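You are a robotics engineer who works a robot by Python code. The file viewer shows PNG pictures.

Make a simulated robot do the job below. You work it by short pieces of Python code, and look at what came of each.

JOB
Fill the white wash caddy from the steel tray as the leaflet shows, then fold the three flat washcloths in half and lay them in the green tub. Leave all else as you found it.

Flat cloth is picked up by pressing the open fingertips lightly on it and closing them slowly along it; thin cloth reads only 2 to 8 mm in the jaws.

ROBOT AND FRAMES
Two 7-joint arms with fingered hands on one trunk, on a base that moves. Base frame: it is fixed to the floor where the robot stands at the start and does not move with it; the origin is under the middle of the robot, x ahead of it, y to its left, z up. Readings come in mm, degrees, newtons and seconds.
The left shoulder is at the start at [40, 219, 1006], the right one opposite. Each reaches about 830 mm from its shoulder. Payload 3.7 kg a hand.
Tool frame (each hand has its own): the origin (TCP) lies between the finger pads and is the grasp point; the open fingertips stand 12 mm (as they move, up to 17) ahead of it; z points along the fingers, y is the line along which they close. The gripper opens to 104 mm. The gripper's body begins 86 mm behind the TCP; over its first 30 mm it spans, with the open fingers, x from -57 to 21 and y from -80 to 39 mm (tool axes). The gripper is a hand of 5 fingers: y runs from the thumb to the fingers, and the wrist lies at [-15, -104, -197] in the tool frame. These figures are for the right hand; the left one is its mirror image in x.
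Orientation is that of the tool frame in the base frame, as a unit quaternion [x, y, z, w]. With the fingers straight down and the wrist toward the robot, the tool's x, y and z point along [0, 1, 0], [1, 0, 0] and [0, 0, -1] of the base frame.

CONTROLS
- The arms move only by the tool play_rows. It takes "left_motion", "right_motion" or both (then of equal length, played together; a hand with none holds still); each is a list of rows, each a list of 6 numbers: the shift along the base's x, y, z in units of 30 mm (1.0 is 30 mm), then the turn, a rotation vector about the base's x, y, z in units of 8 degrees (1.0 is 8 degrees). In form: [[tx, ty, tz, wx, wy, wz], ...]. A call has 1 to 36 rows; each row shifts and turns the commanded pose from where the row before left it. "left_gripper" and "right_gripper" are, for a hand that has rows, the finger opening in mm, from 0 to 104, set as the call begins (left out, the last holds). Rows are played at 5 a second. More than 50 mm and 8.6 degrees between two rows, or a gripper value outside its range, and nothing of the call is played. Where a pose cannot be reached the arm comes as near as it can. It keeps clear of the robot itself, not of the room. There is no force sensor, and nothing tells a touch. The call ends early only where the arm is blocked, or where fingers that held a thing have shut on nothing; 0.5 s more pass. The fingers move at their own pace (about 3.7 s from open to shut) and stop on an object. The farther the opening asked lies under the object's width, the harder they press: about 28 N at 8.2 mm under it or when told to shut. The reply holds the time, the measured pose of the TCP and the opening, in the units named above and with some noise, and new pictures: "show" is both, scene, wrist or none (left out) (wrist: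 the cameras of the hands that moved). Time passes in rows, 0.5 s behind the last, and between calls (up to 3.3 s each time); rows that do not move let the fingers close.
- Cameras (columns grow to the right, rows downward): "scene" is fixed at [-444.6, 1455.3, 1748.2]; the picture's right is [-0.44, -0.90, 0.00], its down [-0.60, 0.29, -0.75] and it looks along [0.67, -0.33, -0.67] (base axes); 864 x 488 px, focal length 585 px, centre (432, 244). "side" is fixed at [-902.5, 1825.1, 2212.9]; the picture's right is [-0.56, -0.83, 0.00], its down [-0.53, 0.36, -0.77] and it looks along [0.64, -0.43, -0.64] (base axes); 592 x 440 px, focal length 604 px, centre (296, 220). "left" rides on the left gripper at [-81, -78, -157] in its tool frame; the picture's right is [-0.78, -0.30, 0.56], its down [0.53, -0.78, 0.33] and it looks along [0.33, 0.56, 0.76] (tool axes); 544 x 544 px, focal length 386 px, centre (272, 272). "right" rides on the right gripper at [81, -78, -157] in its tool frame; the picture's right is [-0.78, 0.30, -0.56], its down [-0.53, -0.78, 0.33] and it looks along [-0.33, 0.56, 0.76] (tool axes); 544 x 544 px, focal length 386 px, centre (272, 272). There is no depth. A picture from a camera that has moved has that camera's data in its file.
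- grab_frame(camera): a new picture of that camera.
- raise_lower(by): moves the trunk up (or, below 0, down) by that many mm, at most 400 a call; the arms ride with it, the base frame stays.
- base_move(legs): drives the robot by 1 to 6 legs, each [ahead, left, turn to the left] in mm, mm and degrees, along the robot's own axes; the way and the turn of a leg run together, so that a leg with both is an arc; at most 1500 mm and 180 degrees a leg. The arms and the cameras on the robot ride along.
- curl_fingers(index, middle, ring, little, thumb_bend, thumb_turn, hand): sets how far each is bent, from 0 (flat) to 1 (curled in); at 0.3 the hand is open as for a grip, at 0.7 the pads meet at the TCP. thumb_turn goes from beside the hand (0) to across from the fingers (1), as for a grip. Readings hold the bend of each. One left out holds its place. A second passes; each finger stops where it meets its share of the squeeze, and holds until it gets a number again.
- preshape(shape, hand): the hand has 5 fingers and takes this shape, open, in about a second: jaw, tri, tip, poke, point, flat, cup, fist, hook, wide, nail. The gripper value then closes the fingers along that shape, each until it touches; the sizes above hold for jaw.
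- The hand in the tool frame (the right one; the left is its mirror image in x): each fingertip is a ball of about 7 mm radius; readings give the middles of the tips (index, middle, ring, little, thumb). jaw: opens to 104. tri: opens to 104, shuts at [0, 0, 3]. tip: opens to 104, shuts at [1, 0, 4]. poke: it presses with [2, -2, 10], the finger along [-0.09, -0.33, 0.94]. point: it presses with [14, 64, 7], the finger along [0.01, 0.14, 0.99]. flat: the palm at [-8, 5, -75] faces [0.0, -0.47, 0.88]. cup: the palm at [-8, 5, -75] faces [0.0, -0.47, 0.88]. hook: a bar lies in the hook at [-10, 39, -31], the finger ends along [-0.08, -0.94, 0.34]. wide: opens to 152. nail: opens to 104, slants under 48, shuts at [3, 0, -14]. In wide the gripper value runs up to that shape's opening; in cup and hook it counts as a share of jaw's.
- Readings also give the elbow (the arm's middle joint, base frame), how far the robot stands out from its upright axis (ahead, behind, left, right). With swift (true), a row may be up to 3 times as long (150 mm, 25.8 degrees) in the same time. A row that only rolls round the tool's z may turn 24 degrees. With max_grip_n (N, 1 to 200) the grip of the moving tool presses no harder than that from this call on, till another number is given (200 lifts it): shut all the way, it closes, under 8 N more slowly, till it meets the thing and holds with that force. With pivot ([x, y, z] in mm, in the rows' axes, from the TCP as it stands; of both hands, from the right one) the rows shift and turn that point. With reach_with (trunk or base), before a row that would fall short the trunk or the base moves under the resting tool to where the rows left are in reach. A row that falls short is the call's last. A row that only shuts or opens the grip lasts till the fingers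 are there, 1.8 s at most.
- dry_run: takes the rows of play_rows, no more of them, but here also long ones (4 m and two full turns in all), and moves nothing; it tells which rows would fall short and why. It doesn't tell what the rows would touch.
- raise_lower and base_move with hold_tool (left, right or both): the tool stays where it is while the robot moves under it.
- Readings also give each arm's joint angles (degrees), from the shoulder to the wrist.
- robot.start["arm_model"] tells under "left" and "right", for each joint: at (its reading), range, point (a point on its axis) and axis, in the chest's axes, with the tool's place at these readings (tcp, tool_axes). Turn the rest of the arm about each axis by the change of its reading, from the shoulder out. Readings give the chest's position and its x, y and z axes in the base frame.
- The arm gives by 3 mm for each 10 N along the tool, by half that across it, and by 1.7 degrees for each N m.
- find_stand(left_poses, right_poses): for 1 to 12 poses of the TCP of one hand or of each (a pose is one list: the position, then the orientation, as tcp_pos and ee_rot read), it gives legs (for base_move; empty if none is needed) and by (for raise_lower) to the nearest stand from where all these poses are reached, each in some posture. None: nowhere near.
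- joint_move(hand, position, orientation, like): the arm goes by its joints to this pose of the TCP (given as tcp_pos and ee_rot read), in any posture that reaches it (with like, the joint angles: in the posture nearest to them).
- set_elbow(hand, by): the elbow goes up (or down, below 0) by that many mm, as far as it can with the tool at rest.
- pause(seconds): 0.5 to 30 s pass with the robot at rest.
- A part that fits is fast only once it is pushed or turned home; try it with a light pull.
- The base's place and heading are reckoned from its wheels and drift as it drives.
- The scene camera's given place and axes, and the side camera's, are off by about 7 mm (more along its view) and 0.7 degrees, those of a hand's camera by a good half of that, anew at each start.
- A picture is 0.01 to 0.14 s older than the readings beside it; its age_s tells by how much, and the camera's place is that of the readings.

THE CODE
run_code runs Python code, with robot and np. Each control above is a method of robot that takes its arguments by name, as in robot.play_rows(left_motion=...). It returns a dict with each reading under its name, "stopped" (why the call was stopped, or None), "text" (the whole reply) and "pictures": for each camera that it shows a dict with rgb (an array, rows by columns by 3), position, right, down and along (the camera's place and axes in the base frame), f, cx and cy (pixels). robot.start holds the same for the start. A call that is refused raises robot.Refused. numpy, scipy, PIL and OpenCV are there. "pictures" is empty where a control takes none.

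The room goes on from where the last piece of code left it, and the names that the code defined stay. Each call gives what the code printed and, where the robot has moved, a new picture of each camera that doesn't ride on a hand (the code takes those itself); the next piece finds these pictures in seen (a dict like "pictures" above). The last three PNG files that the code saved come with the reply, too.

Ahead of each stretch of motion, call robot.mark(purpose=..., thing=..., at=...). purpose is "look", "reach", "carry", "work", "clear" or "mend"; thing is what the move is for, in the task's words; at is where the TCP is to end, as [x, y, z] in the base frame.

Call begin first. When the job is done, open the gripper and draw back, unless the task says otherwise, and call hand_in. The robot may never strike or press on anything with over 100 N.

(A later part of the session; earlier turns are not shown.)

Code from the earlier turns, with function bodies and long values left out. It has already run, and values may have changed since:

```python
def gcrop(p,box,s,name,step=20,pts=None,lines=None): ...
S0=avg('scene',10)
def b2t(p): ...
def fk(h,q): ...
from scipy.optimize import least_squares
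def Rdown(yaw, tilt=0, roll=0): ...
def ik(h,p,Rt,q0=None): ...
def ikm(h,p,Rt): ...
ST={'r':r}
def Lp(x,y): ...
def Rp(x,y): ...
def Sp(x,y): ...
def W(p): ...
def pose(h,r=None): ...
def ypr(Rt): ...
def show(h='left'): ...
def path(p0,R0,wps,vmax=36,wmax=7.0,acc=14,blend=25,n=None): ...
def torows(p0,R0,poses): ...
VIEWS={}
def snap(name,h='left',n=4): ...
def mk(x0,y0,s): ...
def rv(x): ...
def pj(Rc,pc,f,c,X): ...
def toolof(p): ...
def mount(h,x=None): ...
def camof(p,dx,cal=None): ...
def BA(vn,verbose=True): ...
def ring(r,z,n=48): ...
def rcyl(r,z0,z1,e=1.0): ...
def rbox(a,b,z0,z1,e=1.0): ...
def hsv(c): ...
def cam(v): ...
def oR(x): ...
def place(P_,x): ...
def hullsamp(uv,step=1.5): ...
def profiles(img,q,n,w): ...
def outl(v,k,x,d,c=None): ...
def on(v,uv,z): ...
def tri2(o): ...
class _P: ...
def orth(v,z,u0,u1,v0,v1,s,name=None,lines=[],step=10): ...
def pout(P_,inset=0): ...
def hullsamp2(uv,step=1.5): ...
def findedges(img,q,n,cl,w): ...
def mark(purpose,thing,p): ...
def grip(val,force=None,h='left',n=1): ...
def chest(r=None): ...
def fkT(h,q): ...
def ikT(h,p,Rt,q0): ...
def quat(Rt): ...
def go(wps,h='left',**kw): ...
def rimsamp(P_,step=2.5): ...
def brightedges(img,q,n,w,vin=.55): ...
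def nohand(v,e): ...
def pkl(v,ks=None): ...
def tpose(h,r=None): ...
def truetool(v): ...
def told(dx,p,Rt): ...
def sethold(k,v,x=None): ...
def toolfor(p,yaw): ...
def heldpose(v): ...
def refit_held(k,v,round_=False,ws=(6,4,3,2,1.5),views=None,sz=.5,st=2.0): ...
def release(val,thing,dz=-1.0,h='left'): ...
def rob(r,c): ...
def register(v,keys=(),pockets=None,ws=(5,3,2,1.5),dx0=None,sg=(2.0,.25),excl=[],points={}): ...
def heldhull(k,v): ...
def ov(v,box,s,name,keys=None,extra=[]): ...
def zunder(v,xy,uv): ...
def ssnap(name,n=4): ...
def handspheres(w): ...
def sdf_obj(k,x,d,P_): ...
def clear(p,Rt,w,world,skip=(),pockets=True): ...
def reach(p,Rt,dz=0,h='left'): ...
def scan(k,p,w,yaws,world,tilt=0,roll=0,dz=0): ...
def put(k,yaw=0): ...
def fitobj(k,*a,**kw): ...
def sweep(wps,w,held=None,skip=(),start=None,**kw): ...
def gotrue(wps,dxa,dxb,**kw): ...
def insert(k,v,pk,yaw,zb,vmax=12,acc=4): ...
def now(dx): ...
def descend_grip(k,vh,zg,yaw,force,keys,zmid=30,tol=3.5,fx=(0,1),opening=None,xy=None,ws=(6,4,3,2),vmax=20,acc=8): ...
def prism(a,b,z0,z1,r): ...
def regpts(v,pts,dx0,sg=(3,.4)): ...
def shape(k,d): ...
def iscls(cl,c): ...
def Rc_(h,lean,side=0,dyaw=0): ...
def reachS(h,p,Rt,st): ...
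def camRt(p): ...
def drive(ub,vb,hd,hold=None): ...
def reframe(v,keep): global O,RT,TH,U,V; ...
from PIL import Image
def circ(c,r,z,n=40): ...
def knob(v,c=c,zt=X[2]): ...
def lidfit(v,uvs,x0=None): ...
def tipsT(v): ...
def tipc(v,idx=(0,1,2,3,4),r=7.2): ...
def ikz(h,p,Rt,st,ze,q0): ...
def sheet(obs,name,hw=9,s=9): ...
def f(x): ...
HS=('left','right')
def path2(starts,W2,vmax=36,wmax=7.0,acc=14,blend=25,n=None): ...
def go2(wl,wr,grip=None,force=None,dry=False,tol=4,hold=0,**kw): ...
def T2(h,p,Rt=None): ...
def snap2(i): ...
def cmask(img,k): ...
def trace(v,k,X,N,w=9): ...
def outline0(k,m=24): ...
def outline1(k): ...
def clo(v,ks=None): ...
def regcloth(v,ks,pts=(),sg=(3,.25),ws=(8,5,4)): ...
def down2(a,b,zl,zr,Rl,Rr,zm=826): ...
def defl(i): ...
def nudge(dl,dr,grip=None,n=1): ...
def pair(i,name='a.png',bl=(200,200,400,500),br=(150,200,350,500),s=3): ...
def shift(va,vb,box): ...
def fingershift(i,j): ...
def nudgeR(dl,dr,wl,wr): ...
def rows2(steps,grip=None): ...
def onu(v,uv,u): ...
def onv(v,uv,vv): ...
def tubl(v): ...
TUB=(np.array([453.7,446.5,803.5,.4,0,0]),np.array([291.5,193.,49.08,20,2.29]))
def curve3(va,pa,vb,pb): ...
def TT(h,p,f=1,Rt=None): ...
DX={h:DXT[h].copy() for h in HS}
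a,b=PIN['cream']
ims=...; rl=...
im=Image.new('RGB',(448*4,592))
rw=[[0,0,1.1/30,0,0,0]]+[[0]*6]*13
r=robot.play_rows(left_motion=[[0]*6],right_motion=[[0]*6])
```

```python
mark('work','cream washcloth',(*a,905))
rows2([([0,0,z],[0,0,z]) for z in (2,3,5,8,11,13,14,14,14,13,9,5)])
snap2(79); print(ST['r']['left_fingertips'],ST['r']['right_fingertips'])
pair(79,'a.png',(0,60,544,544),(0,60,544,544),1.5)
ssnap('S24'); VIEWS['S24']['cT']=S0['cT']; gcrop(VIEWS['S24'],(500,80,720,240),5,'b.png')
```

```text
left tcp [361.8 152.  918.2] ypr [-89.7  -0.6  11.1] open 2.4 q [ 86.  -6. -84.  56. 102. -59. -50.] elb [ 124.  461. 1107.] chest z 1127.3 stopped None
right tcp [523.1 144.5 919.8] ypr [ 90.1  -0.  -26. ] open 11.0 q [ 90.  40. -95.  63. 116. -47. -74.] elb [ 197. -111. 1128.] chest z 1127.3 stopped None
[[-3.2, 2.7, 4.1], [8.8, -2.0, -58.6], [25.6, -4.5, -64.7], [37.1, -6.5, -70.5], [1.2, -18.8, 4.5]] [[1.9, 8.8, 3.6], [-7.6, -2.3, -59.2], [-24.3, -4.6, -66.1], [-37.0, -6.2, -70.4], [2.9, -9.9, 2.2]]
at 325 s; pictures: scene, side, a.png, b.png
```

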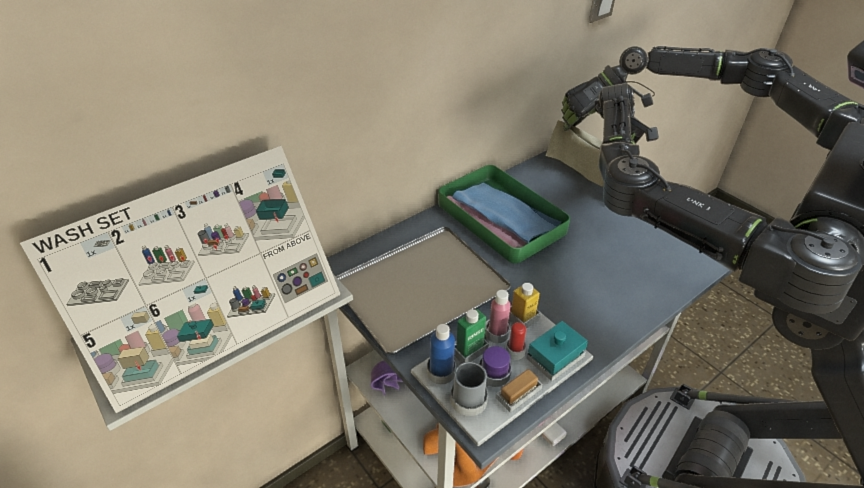

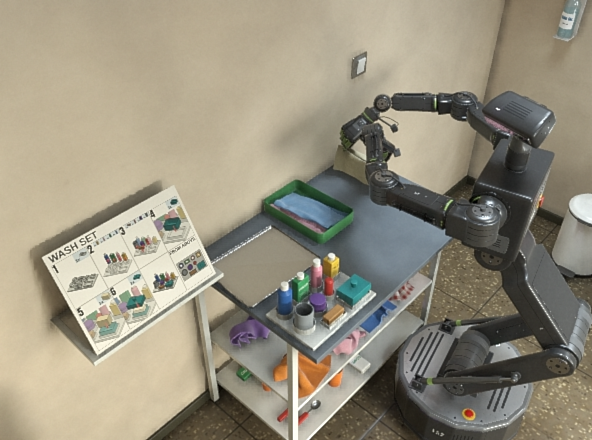

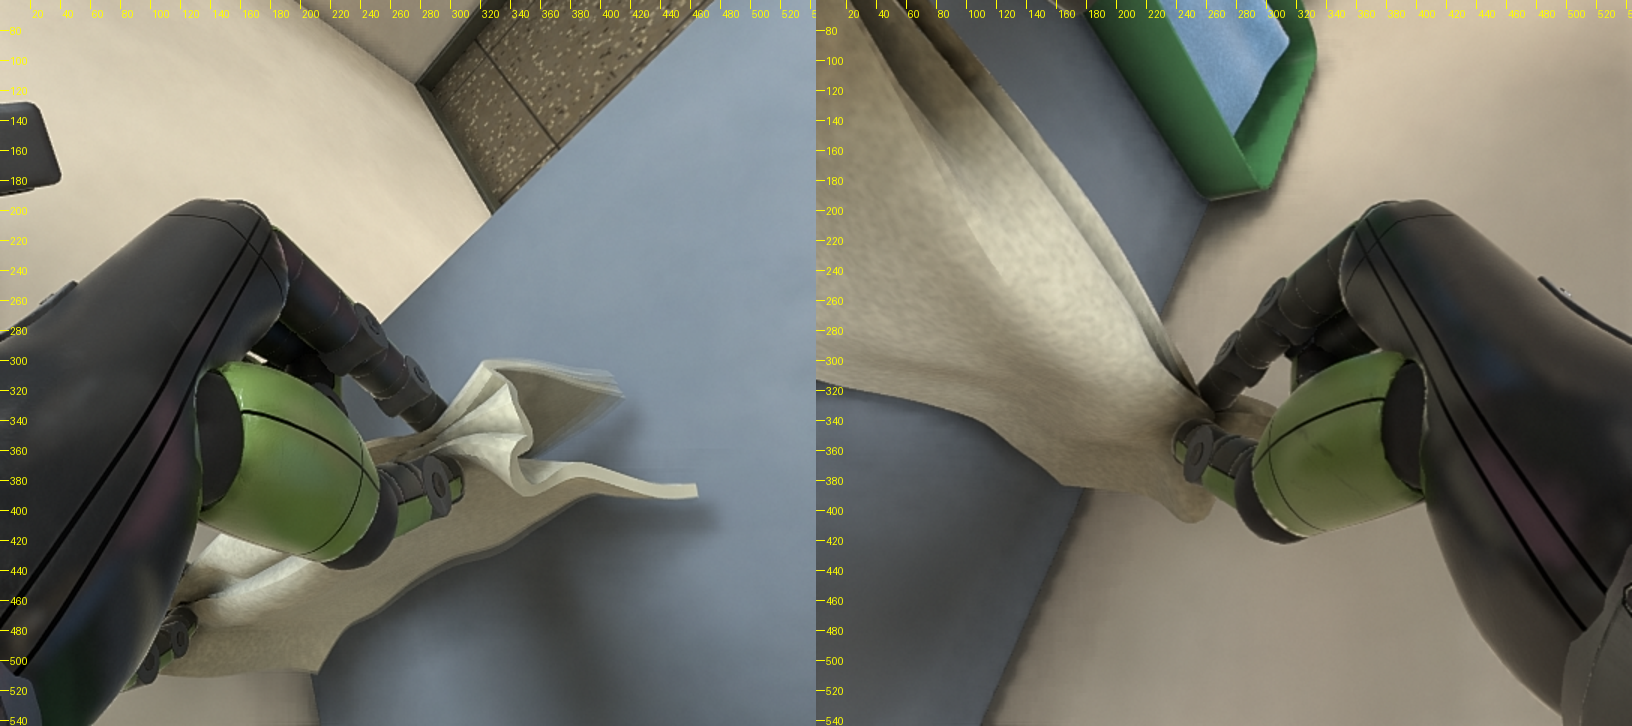

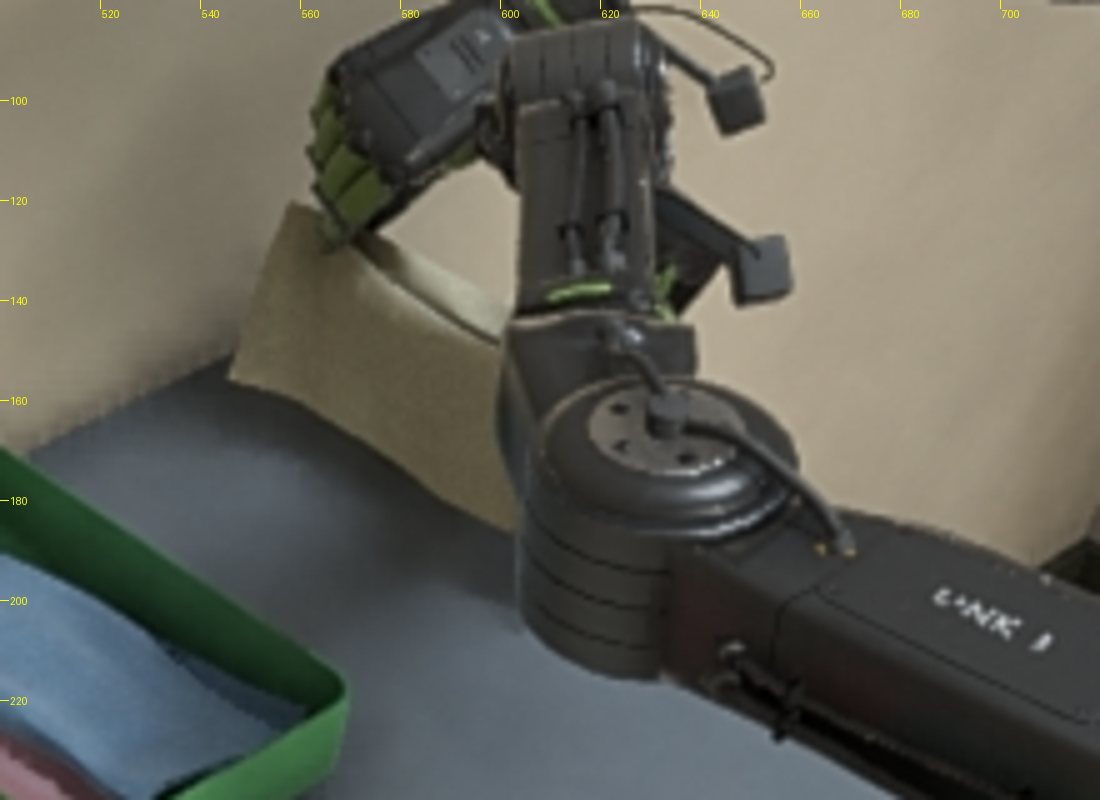

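```python
mark('carry','cream washcloth',(364,472,846))
drive(-184,381,13.2)
snap2(80); print(ST['r']['left_fingertips'],ST['r']['right_fingertips'])
gcrop(VIEWS['R80'],(0,0,544,544),1.6,'a.png',lines=tubl('R80'))
gcrop(VIEWS['L80'],(0,0,544,544),1.6,'b.png',lines=tubl('L80'))
ssnap('S25'); VIEWS['S25']['cT']=S0['cT']; gcrop(VIEWS['S25'],(430,110,620,270),5,'c.png')
```

```text
leg [ 33. 156.] -0.2 now [-180.9  381. ] 12.4 None 326.8
left tcp [359.6 309.1 918. ] ypr [-90.2  -0.6  11.1] open 2.4 q [ 86.  -6. -84.  56. 102. -59. -50.] elb [ 125.  619. 1107.] chest z 1127.2 stopped None
right tcp [521.7 299.7 919.8] ypr [ 89.6  -0.1 -26. ] open 11.0 q [ 90.  40. -95.  62. 116. -47. -74.] elb [ 193.   46. 1128.] chest z 1127.2 stopped None
[[-3.2, 2.7, 4.1], [8.8, -2.0, -58.6], [25.6, -4.5, -64.7], [37.1, -6.5, -70.5], [1.2, -18.8, 4.5]] [[1.9, 8.8, 3.6], [-7.6, -2.3, -59.2], [-24.3, -4.6, -66.1], [-37.0, -6.2, -70.4], [2.9, -9.9, 2.2]]
at 330 s; pictures: scene, side, a.png, b.png, c.png
```

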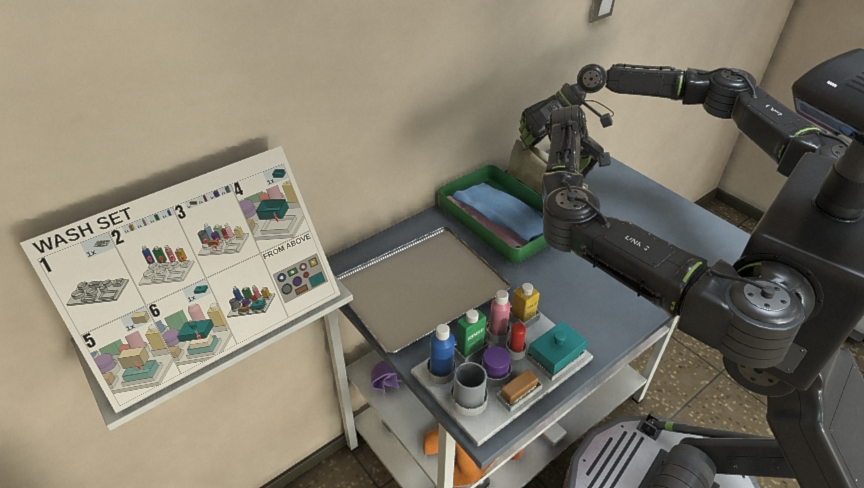

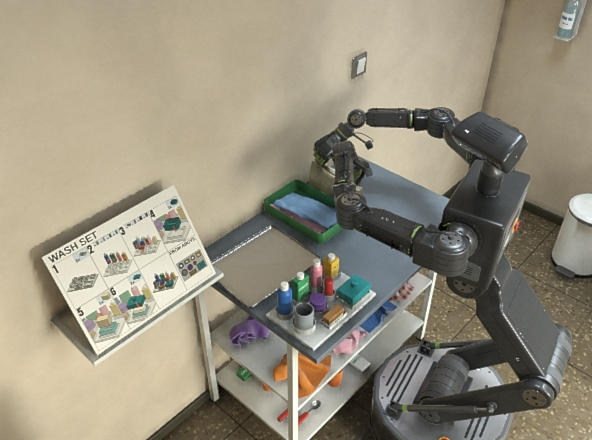

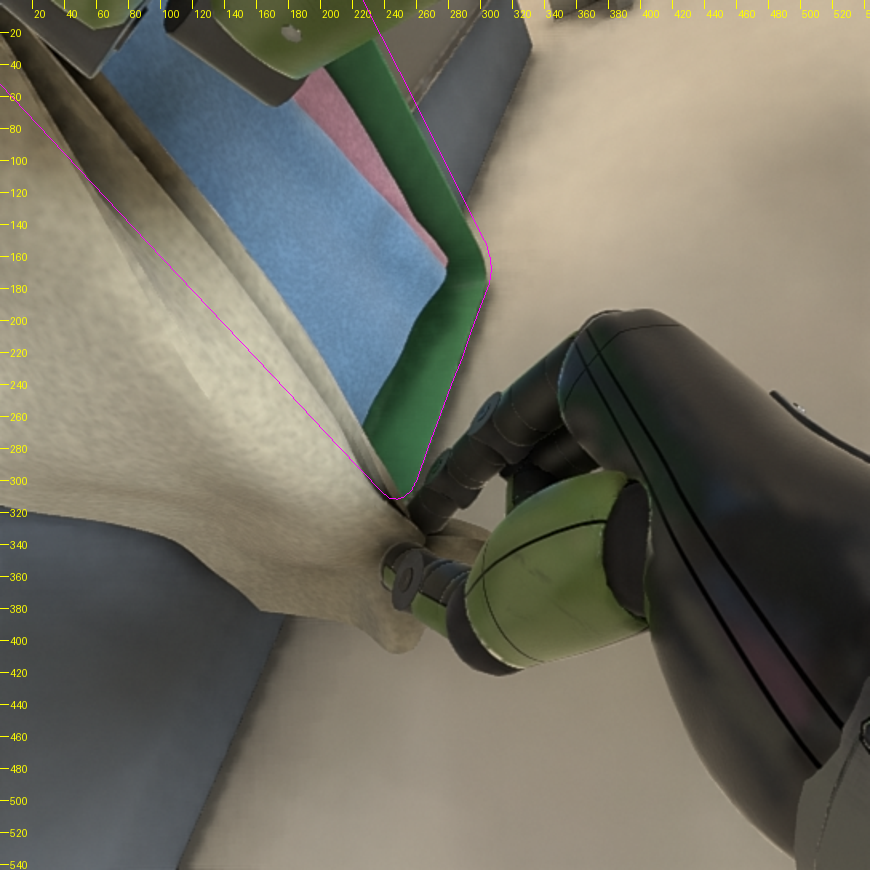

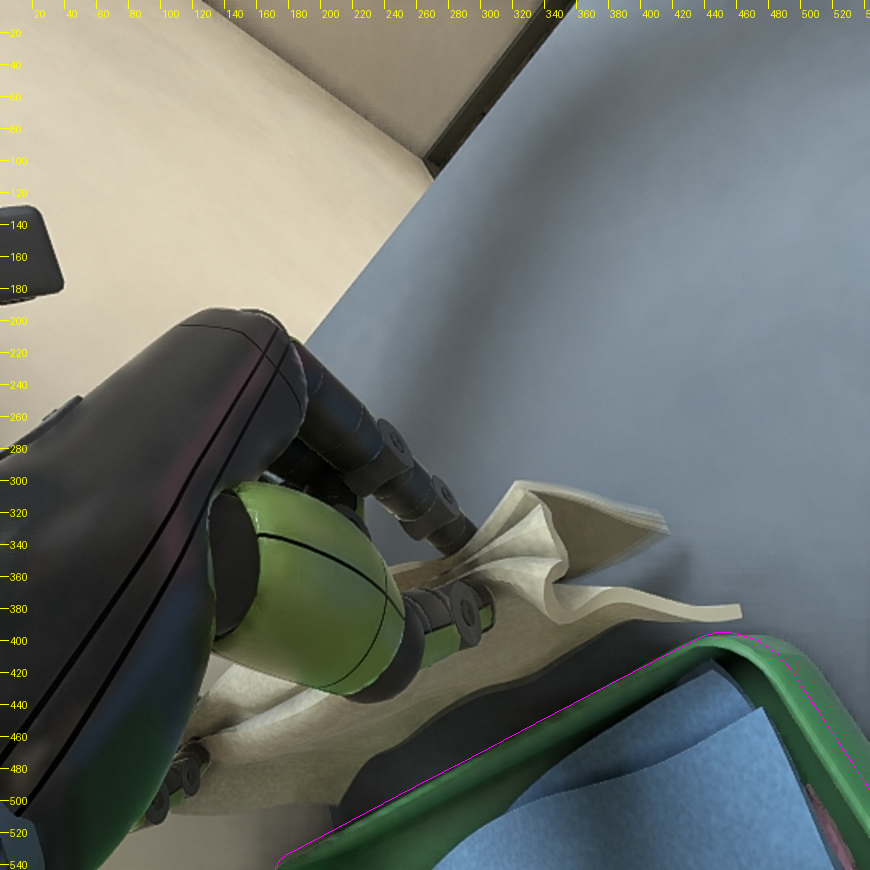

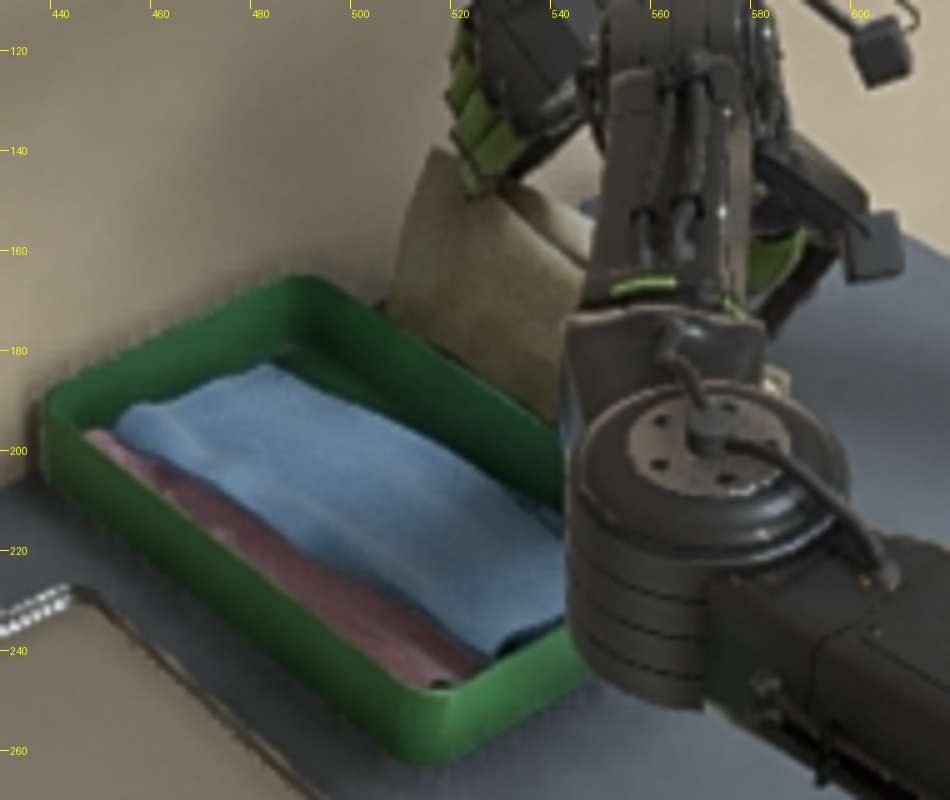

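```python
pl=[(364,346,890),(364,397,868),(364,435,858),(364,468,847)]
wl=[T2('left',p) for p in pl]; wr=[T2('right',np.array(p)+[176,7,1]) for p in pl]
go2(wl,wr,vmax=14,acc=5,blend=15)
snap2(81); print(ST['r']['left_fingertips'],ST['r']['right_fingertips'])
pair(81,'a.png',(0,60,544,544),(0,60,544,544),1.5)
ssnap('S26'); VIEWS['S26']['cT']=S0['cT']; gcrop(VIEWS['S26'],(430,130,590,260),6,'b.png')
```

```text
left tcp [365.7 472.7 843.5] ypr [-90.2  -0.6  11. ] open 2.4 q [ 77.  15. -82.  64. 104. -60. -66.] elb [  91.  730. 1058.] chest z 1126.5 stopped None
right tcp [527.2 474.7 846.1] ypr [ 89.6  -0.1 -25.9] open 11.0 q [ 82.  11. -95.  38. 112. -39. -70.] elb [ 216.  200. 1083.] chest z 1126.5 stopped None
[[-3.2, 2.7, 4.1], [8.8, -2.0, -58.6], [25.6, -4.5, -64.7], [37.1, -6.5, -70.5], [1.2, -18.8, 4.5]] [[1.9, 8.8, 3.6], [-7.6, -2.3, -59.2], [-24.3, -4.6, -66.1], [-37.0, -6.2, -70.4], [2.9, -9.9, 2.2]]
at 334 s; pictures: scene, side, a.png, b.png
```

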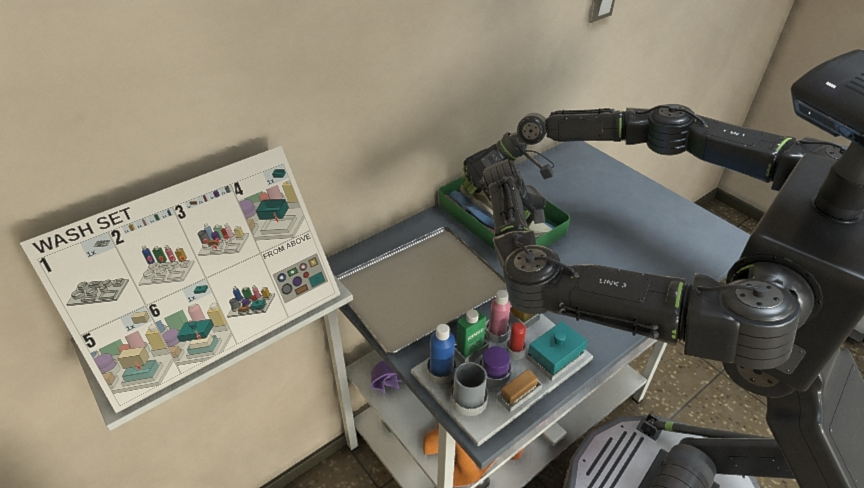

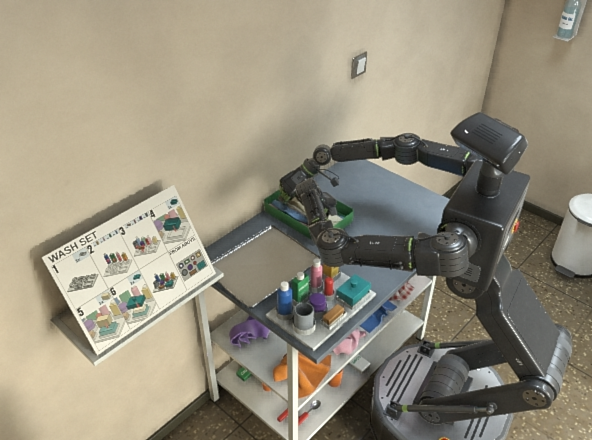

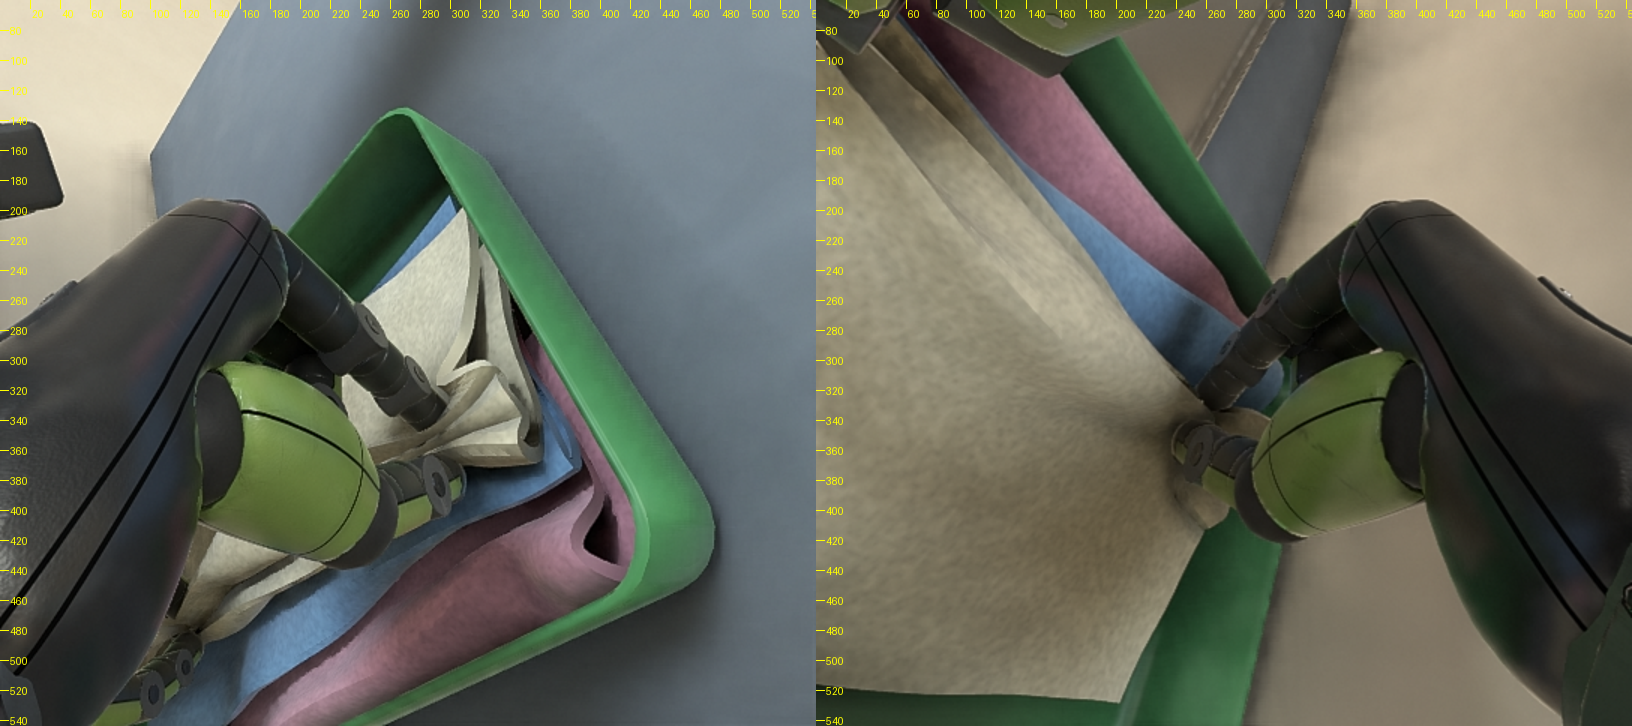

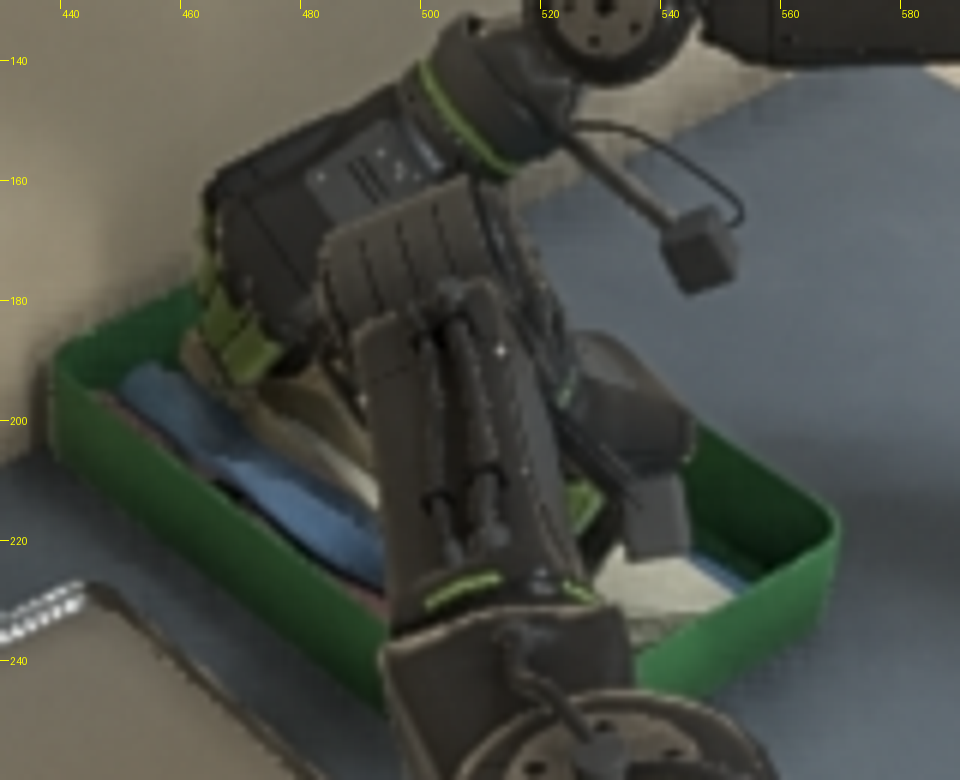

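```python
mark('clear','cream washcloth',(363,460,900))
rows2([([0,0,0],[0,0,0])]*2+[([0,0,1],[0,-1,1])]*3,grip=50)
snap2(82); pair(82,'b.png',(120,160,460,544),(40,160,400,544),2.2)
```

```text
left tcp [365.8 472.4 846.8] ypr [-90.2  -0.7  11. ] open 50.2 q [ 77.  15. -82.  64. 104. -60. -66.] elb [  91.  730. 1060.] chest z 1126.5 stopped None
right tcp [526.7 471.5 848.3] ypr [ 89.6  -0.1 -26. ] open 49.9 q [ 83.  12. -95.  40. 111. -39. -69.] elb [ 217.  195. 1085.] chest z 1126.5 stopped None
at 337 s; pictures: scene, side, b.png
```

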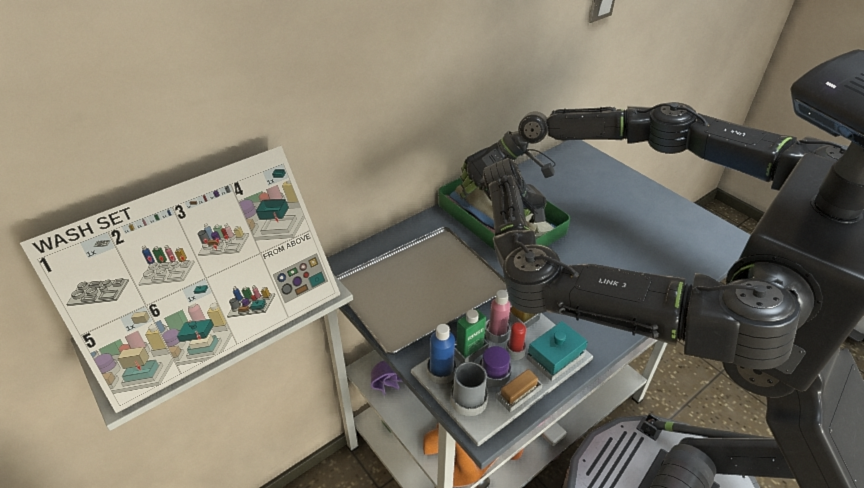

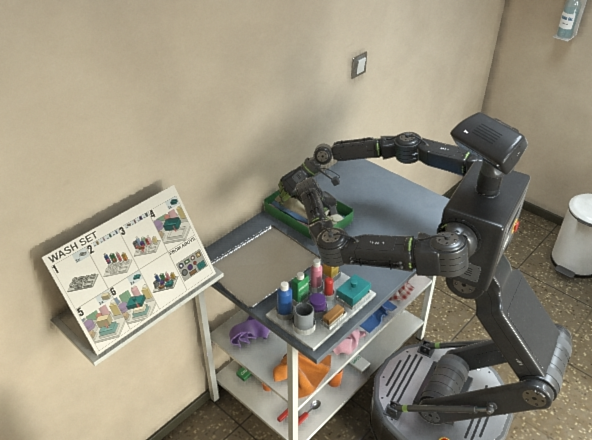

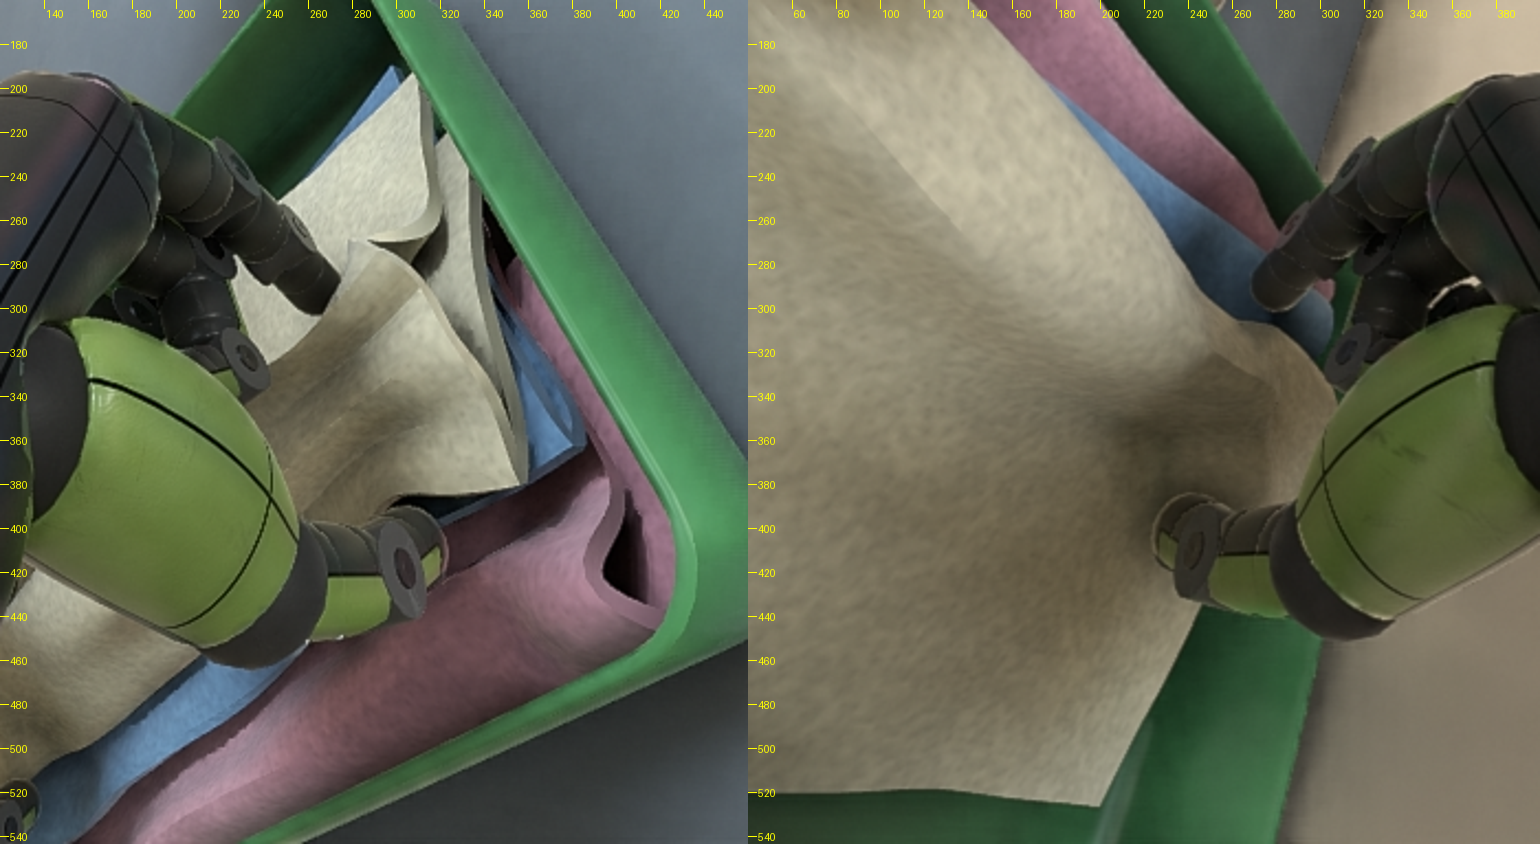

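```python
def regtub(v,uvs,sg=(3,.2)):
    x,d=TUB; X=place(prism(d[0],d[1],d[2]-.01,d[2],d[3]),x); X=X[X[:,2]>X[:,2].max()-.005]; c=X.mean(0); X=X[np.argsort(np.arctan2(X[:,1]-c[1],X[:,0]-c[0]))]; X=np.vstack([X,X[:1]])
    X=np.vstack([np.linspace(X[i],X[i+1],max(2,int(np.linalg.norm(X[i+1]-X[i])*3))) for i in range(len(X)-1)])
    p=VIEWS[v]; d0=np.array(p['dx'],float); uvs=np.array(uvs,float)
    def f(dd):
        Rc,pc=camof(p,dd); m=((X-pc)@Rc)[:,2]>30; q=pj(Rc,pc,385.5,(272,272),X[m]); return np.r_[np.linalg.norm(uvs[:,None]-q[None],axis=2).min(1),(dd-d0)[:3]/sg[0],(dd-d0)[3:]/sg[1]]
    s=least_squares(f,d0,diff_step=None,x_scale=[1,1,1,.1,.1,.1],jac='3-point'); p['dx']=s.x; DX[p['h']]=s.x.copy(); print('regtub',s.x.round(2),s.fun[:-6].round(1))
gcrop(VIEWS['L82'],(180,100,500,544),2.6,'a.png',lines=tubl('L82'))
for u in (318,324,330): print(u,[onu('L82',q,u).round(0)[1:].tolist() for q in [(309,192),(316,240),(312,266),(281,269),(305,285),(335,330),(357,378),(340,300),(335,245),(330,222)]])
print(tipsT('L82')[[0,4]].round(0),tipsT('R82')[[0,4]].round(0))
print('far corner',on('R82',(200,526),826).round(0))
```

```text
318 [[401.0, 837.0], [444.0, 857.0], [463.0, 871.0], [470.0, 893.0], [475.0, 882.0], [493.0, 876.0], [511.0, 876.0], [478.0, 862.0], [441.0, 841.0], [422.0, 832.0]]
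324 [[387.0, 823.0], [434.0, 844.0], [455.0, 860.0], [463.0, 883.0], [468.0, 872.0], [488.0, 865.0], [508.0, 866.0], [471.0, 850.0], [431.0, 826.0], [410.0, 817.0]]
330 [[373.0, 808.0], [424.0, 832.0], [447.0, 849.0], [456.0, 874.0], [462.0, 862.0], [483.0, 855.0], [505.0, 855.0], [465.0, 838.0], [421.0, 812.0], [398.0, 802.0]]
[[365. 436. 845.]
 [365. 501. 848.]] [[542. 504. 846.]
 [541. 440. 848.]]
far corner [569. 389. 826.]
at 337 s; pictures: a.png
```

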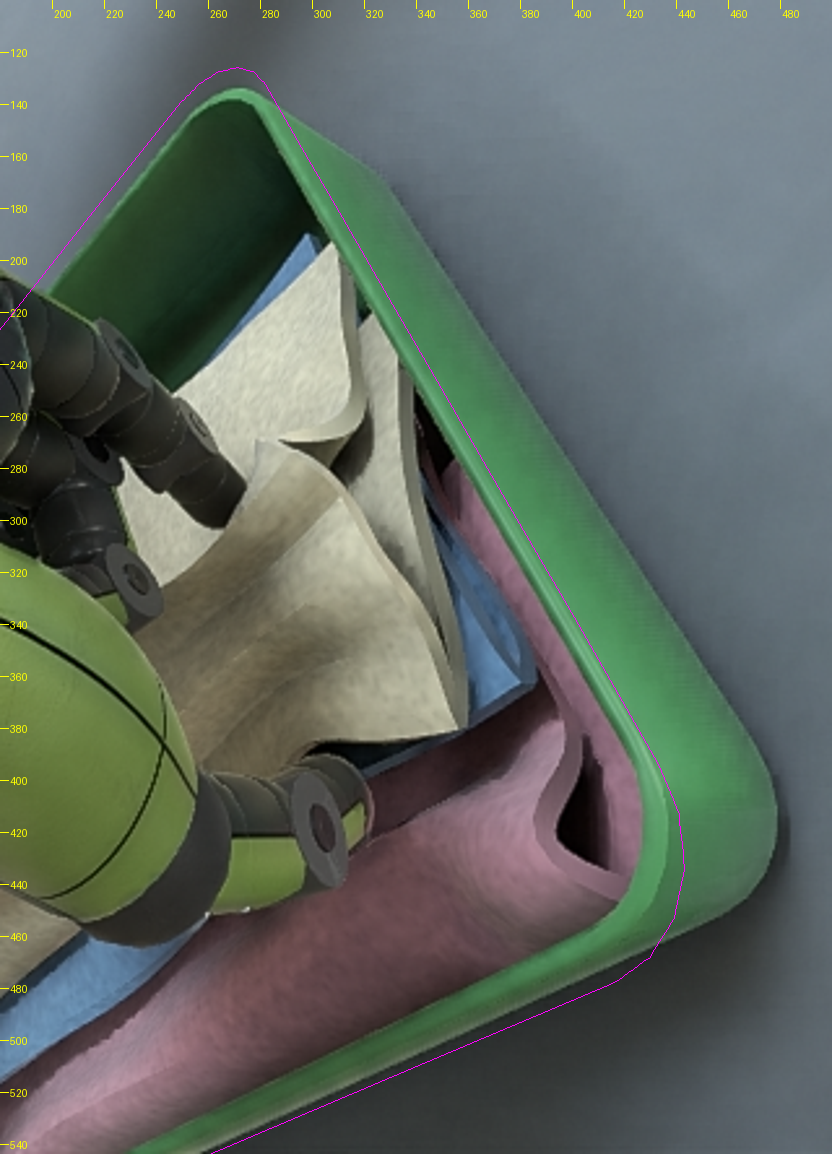

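```python
TUB=(np.array([454.5,445.5,803.5,.7,0,0]),np.array([289.6,186.,49.08,18.4,2.29]))
go2([T2('left',(364,467,880)),T2('left',(364,464,905))],[T2('right',(538,470,880)),T2('right',(537,464,905))],vmax=14,acc=5,blend=10)
snap2(83); pair(83,'a.png',(60,100,544,544),(0,100,484,544),1.75)
ssnap('S27'); VIEWS['S27']['cT']=S0['cT']; gcrop(VIEWS['S27'],(430,130,590,260),6,'b.png')
```

```text
left tcp [366.6 467.6 902.4] ypr [-90.3  -0.5  11. ] open 50.2 q [ 83.  15. -82.  66. 106. -64. -62.] elb [  96.  732. 1091.] chest z 1127.1 stopped None
right tcp [523.7 462.1 903.2] ypr [ 89.5  -0.2 -26. ] open 49.9 q [ 89.  16. -98.  47. 112. -42. -64.] elb [ 221.  174. 1122.] chest z 1127.1 stopped None
at 338 s; pictures: scene, side, a.png, b.png
```

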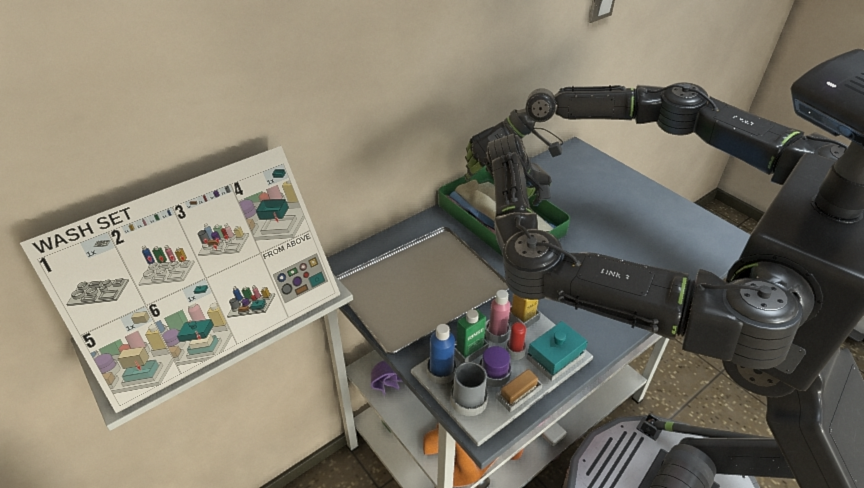

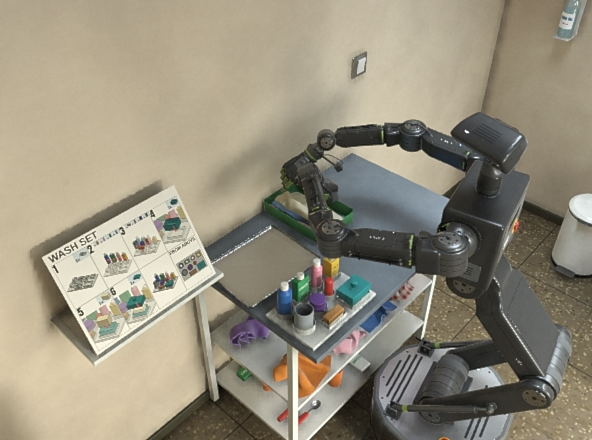

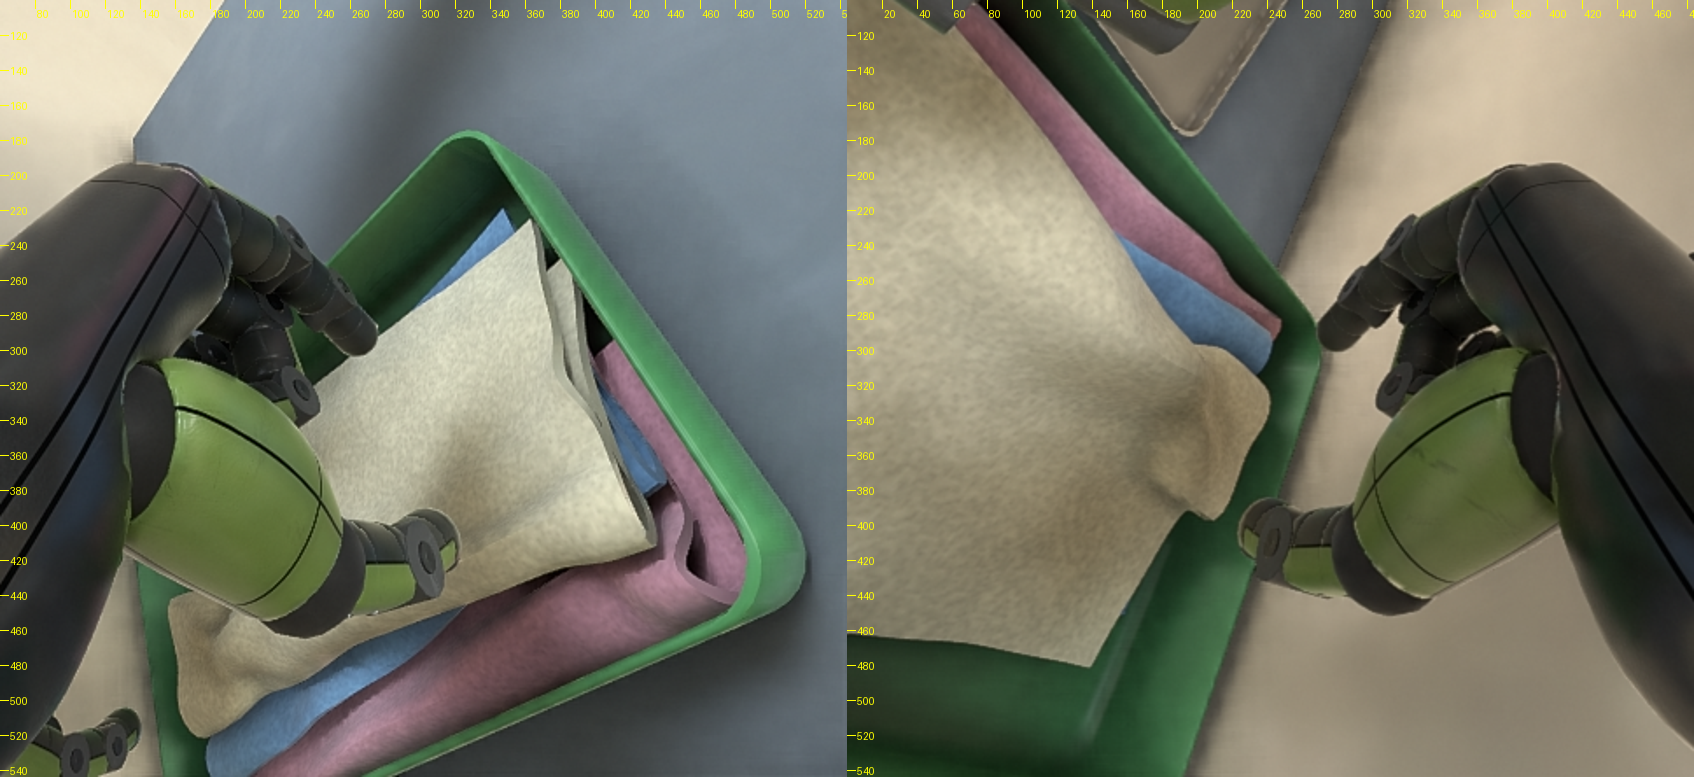

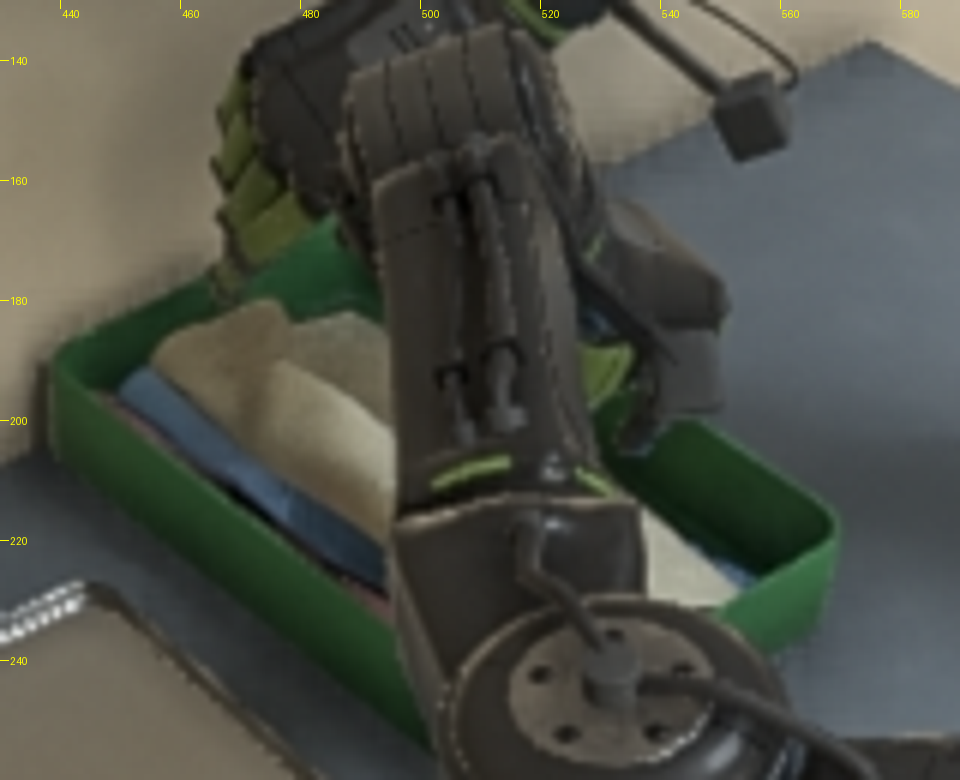

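```python
snap2(84)
regtub('L84',[(243,251),(280,213),(315,179),(327,174.5),(400,272),(440,328),(485,454),(420,484),(330,526)][:4]+[(420,484),(330,526)])
print('hump',tri2([('R84',(208,396)),('S27',(475,180)),('L84',(157,442))]).round(0),tri2([('R84',(241,330)),('S27',(457,187)),('L84',(165,512))]).round(0))
print('far corner',tri2([('R84',(139,480)),('S27',(489,182))]).round(0))
print('near top',tri2([('L84',(363,225)),('L82',(309,192))]).round(0),on('L84',(363,225),828).round(0),'near bottom',on('L84',(381,248),823).round(0),'crease',on('L84',(433,411),838).round(0))
pair(84,'a.png',(300,180,520,470),(60,230,280,520),3.8)
A=orth('L84',828,300,610,340,560,2.6,None,step=20);B=orth('R84',828,300,610,340,560,2.6,None,step=20);im=Image.new('RGB',(A.width*2,A.height));im.paste(A,(0,0));im.paste(B,(A.width,0));im.save('b.png')
```

```text
regtub [-3.12 -6.25  0.42  0.27 -0.66 -0.33] [0.9 0.3 0.7 0.1 1.7 2.1]
hump [566. 439. 854.] [576. 491. 849.]
far corner [569. 389. 826.]
near top [322. 388. 824.] [320. 390. 828.] near bottom [320. 410. 823.] crease [337. 510. 838.]
at 338 s; pictures: a.png, b.png
```

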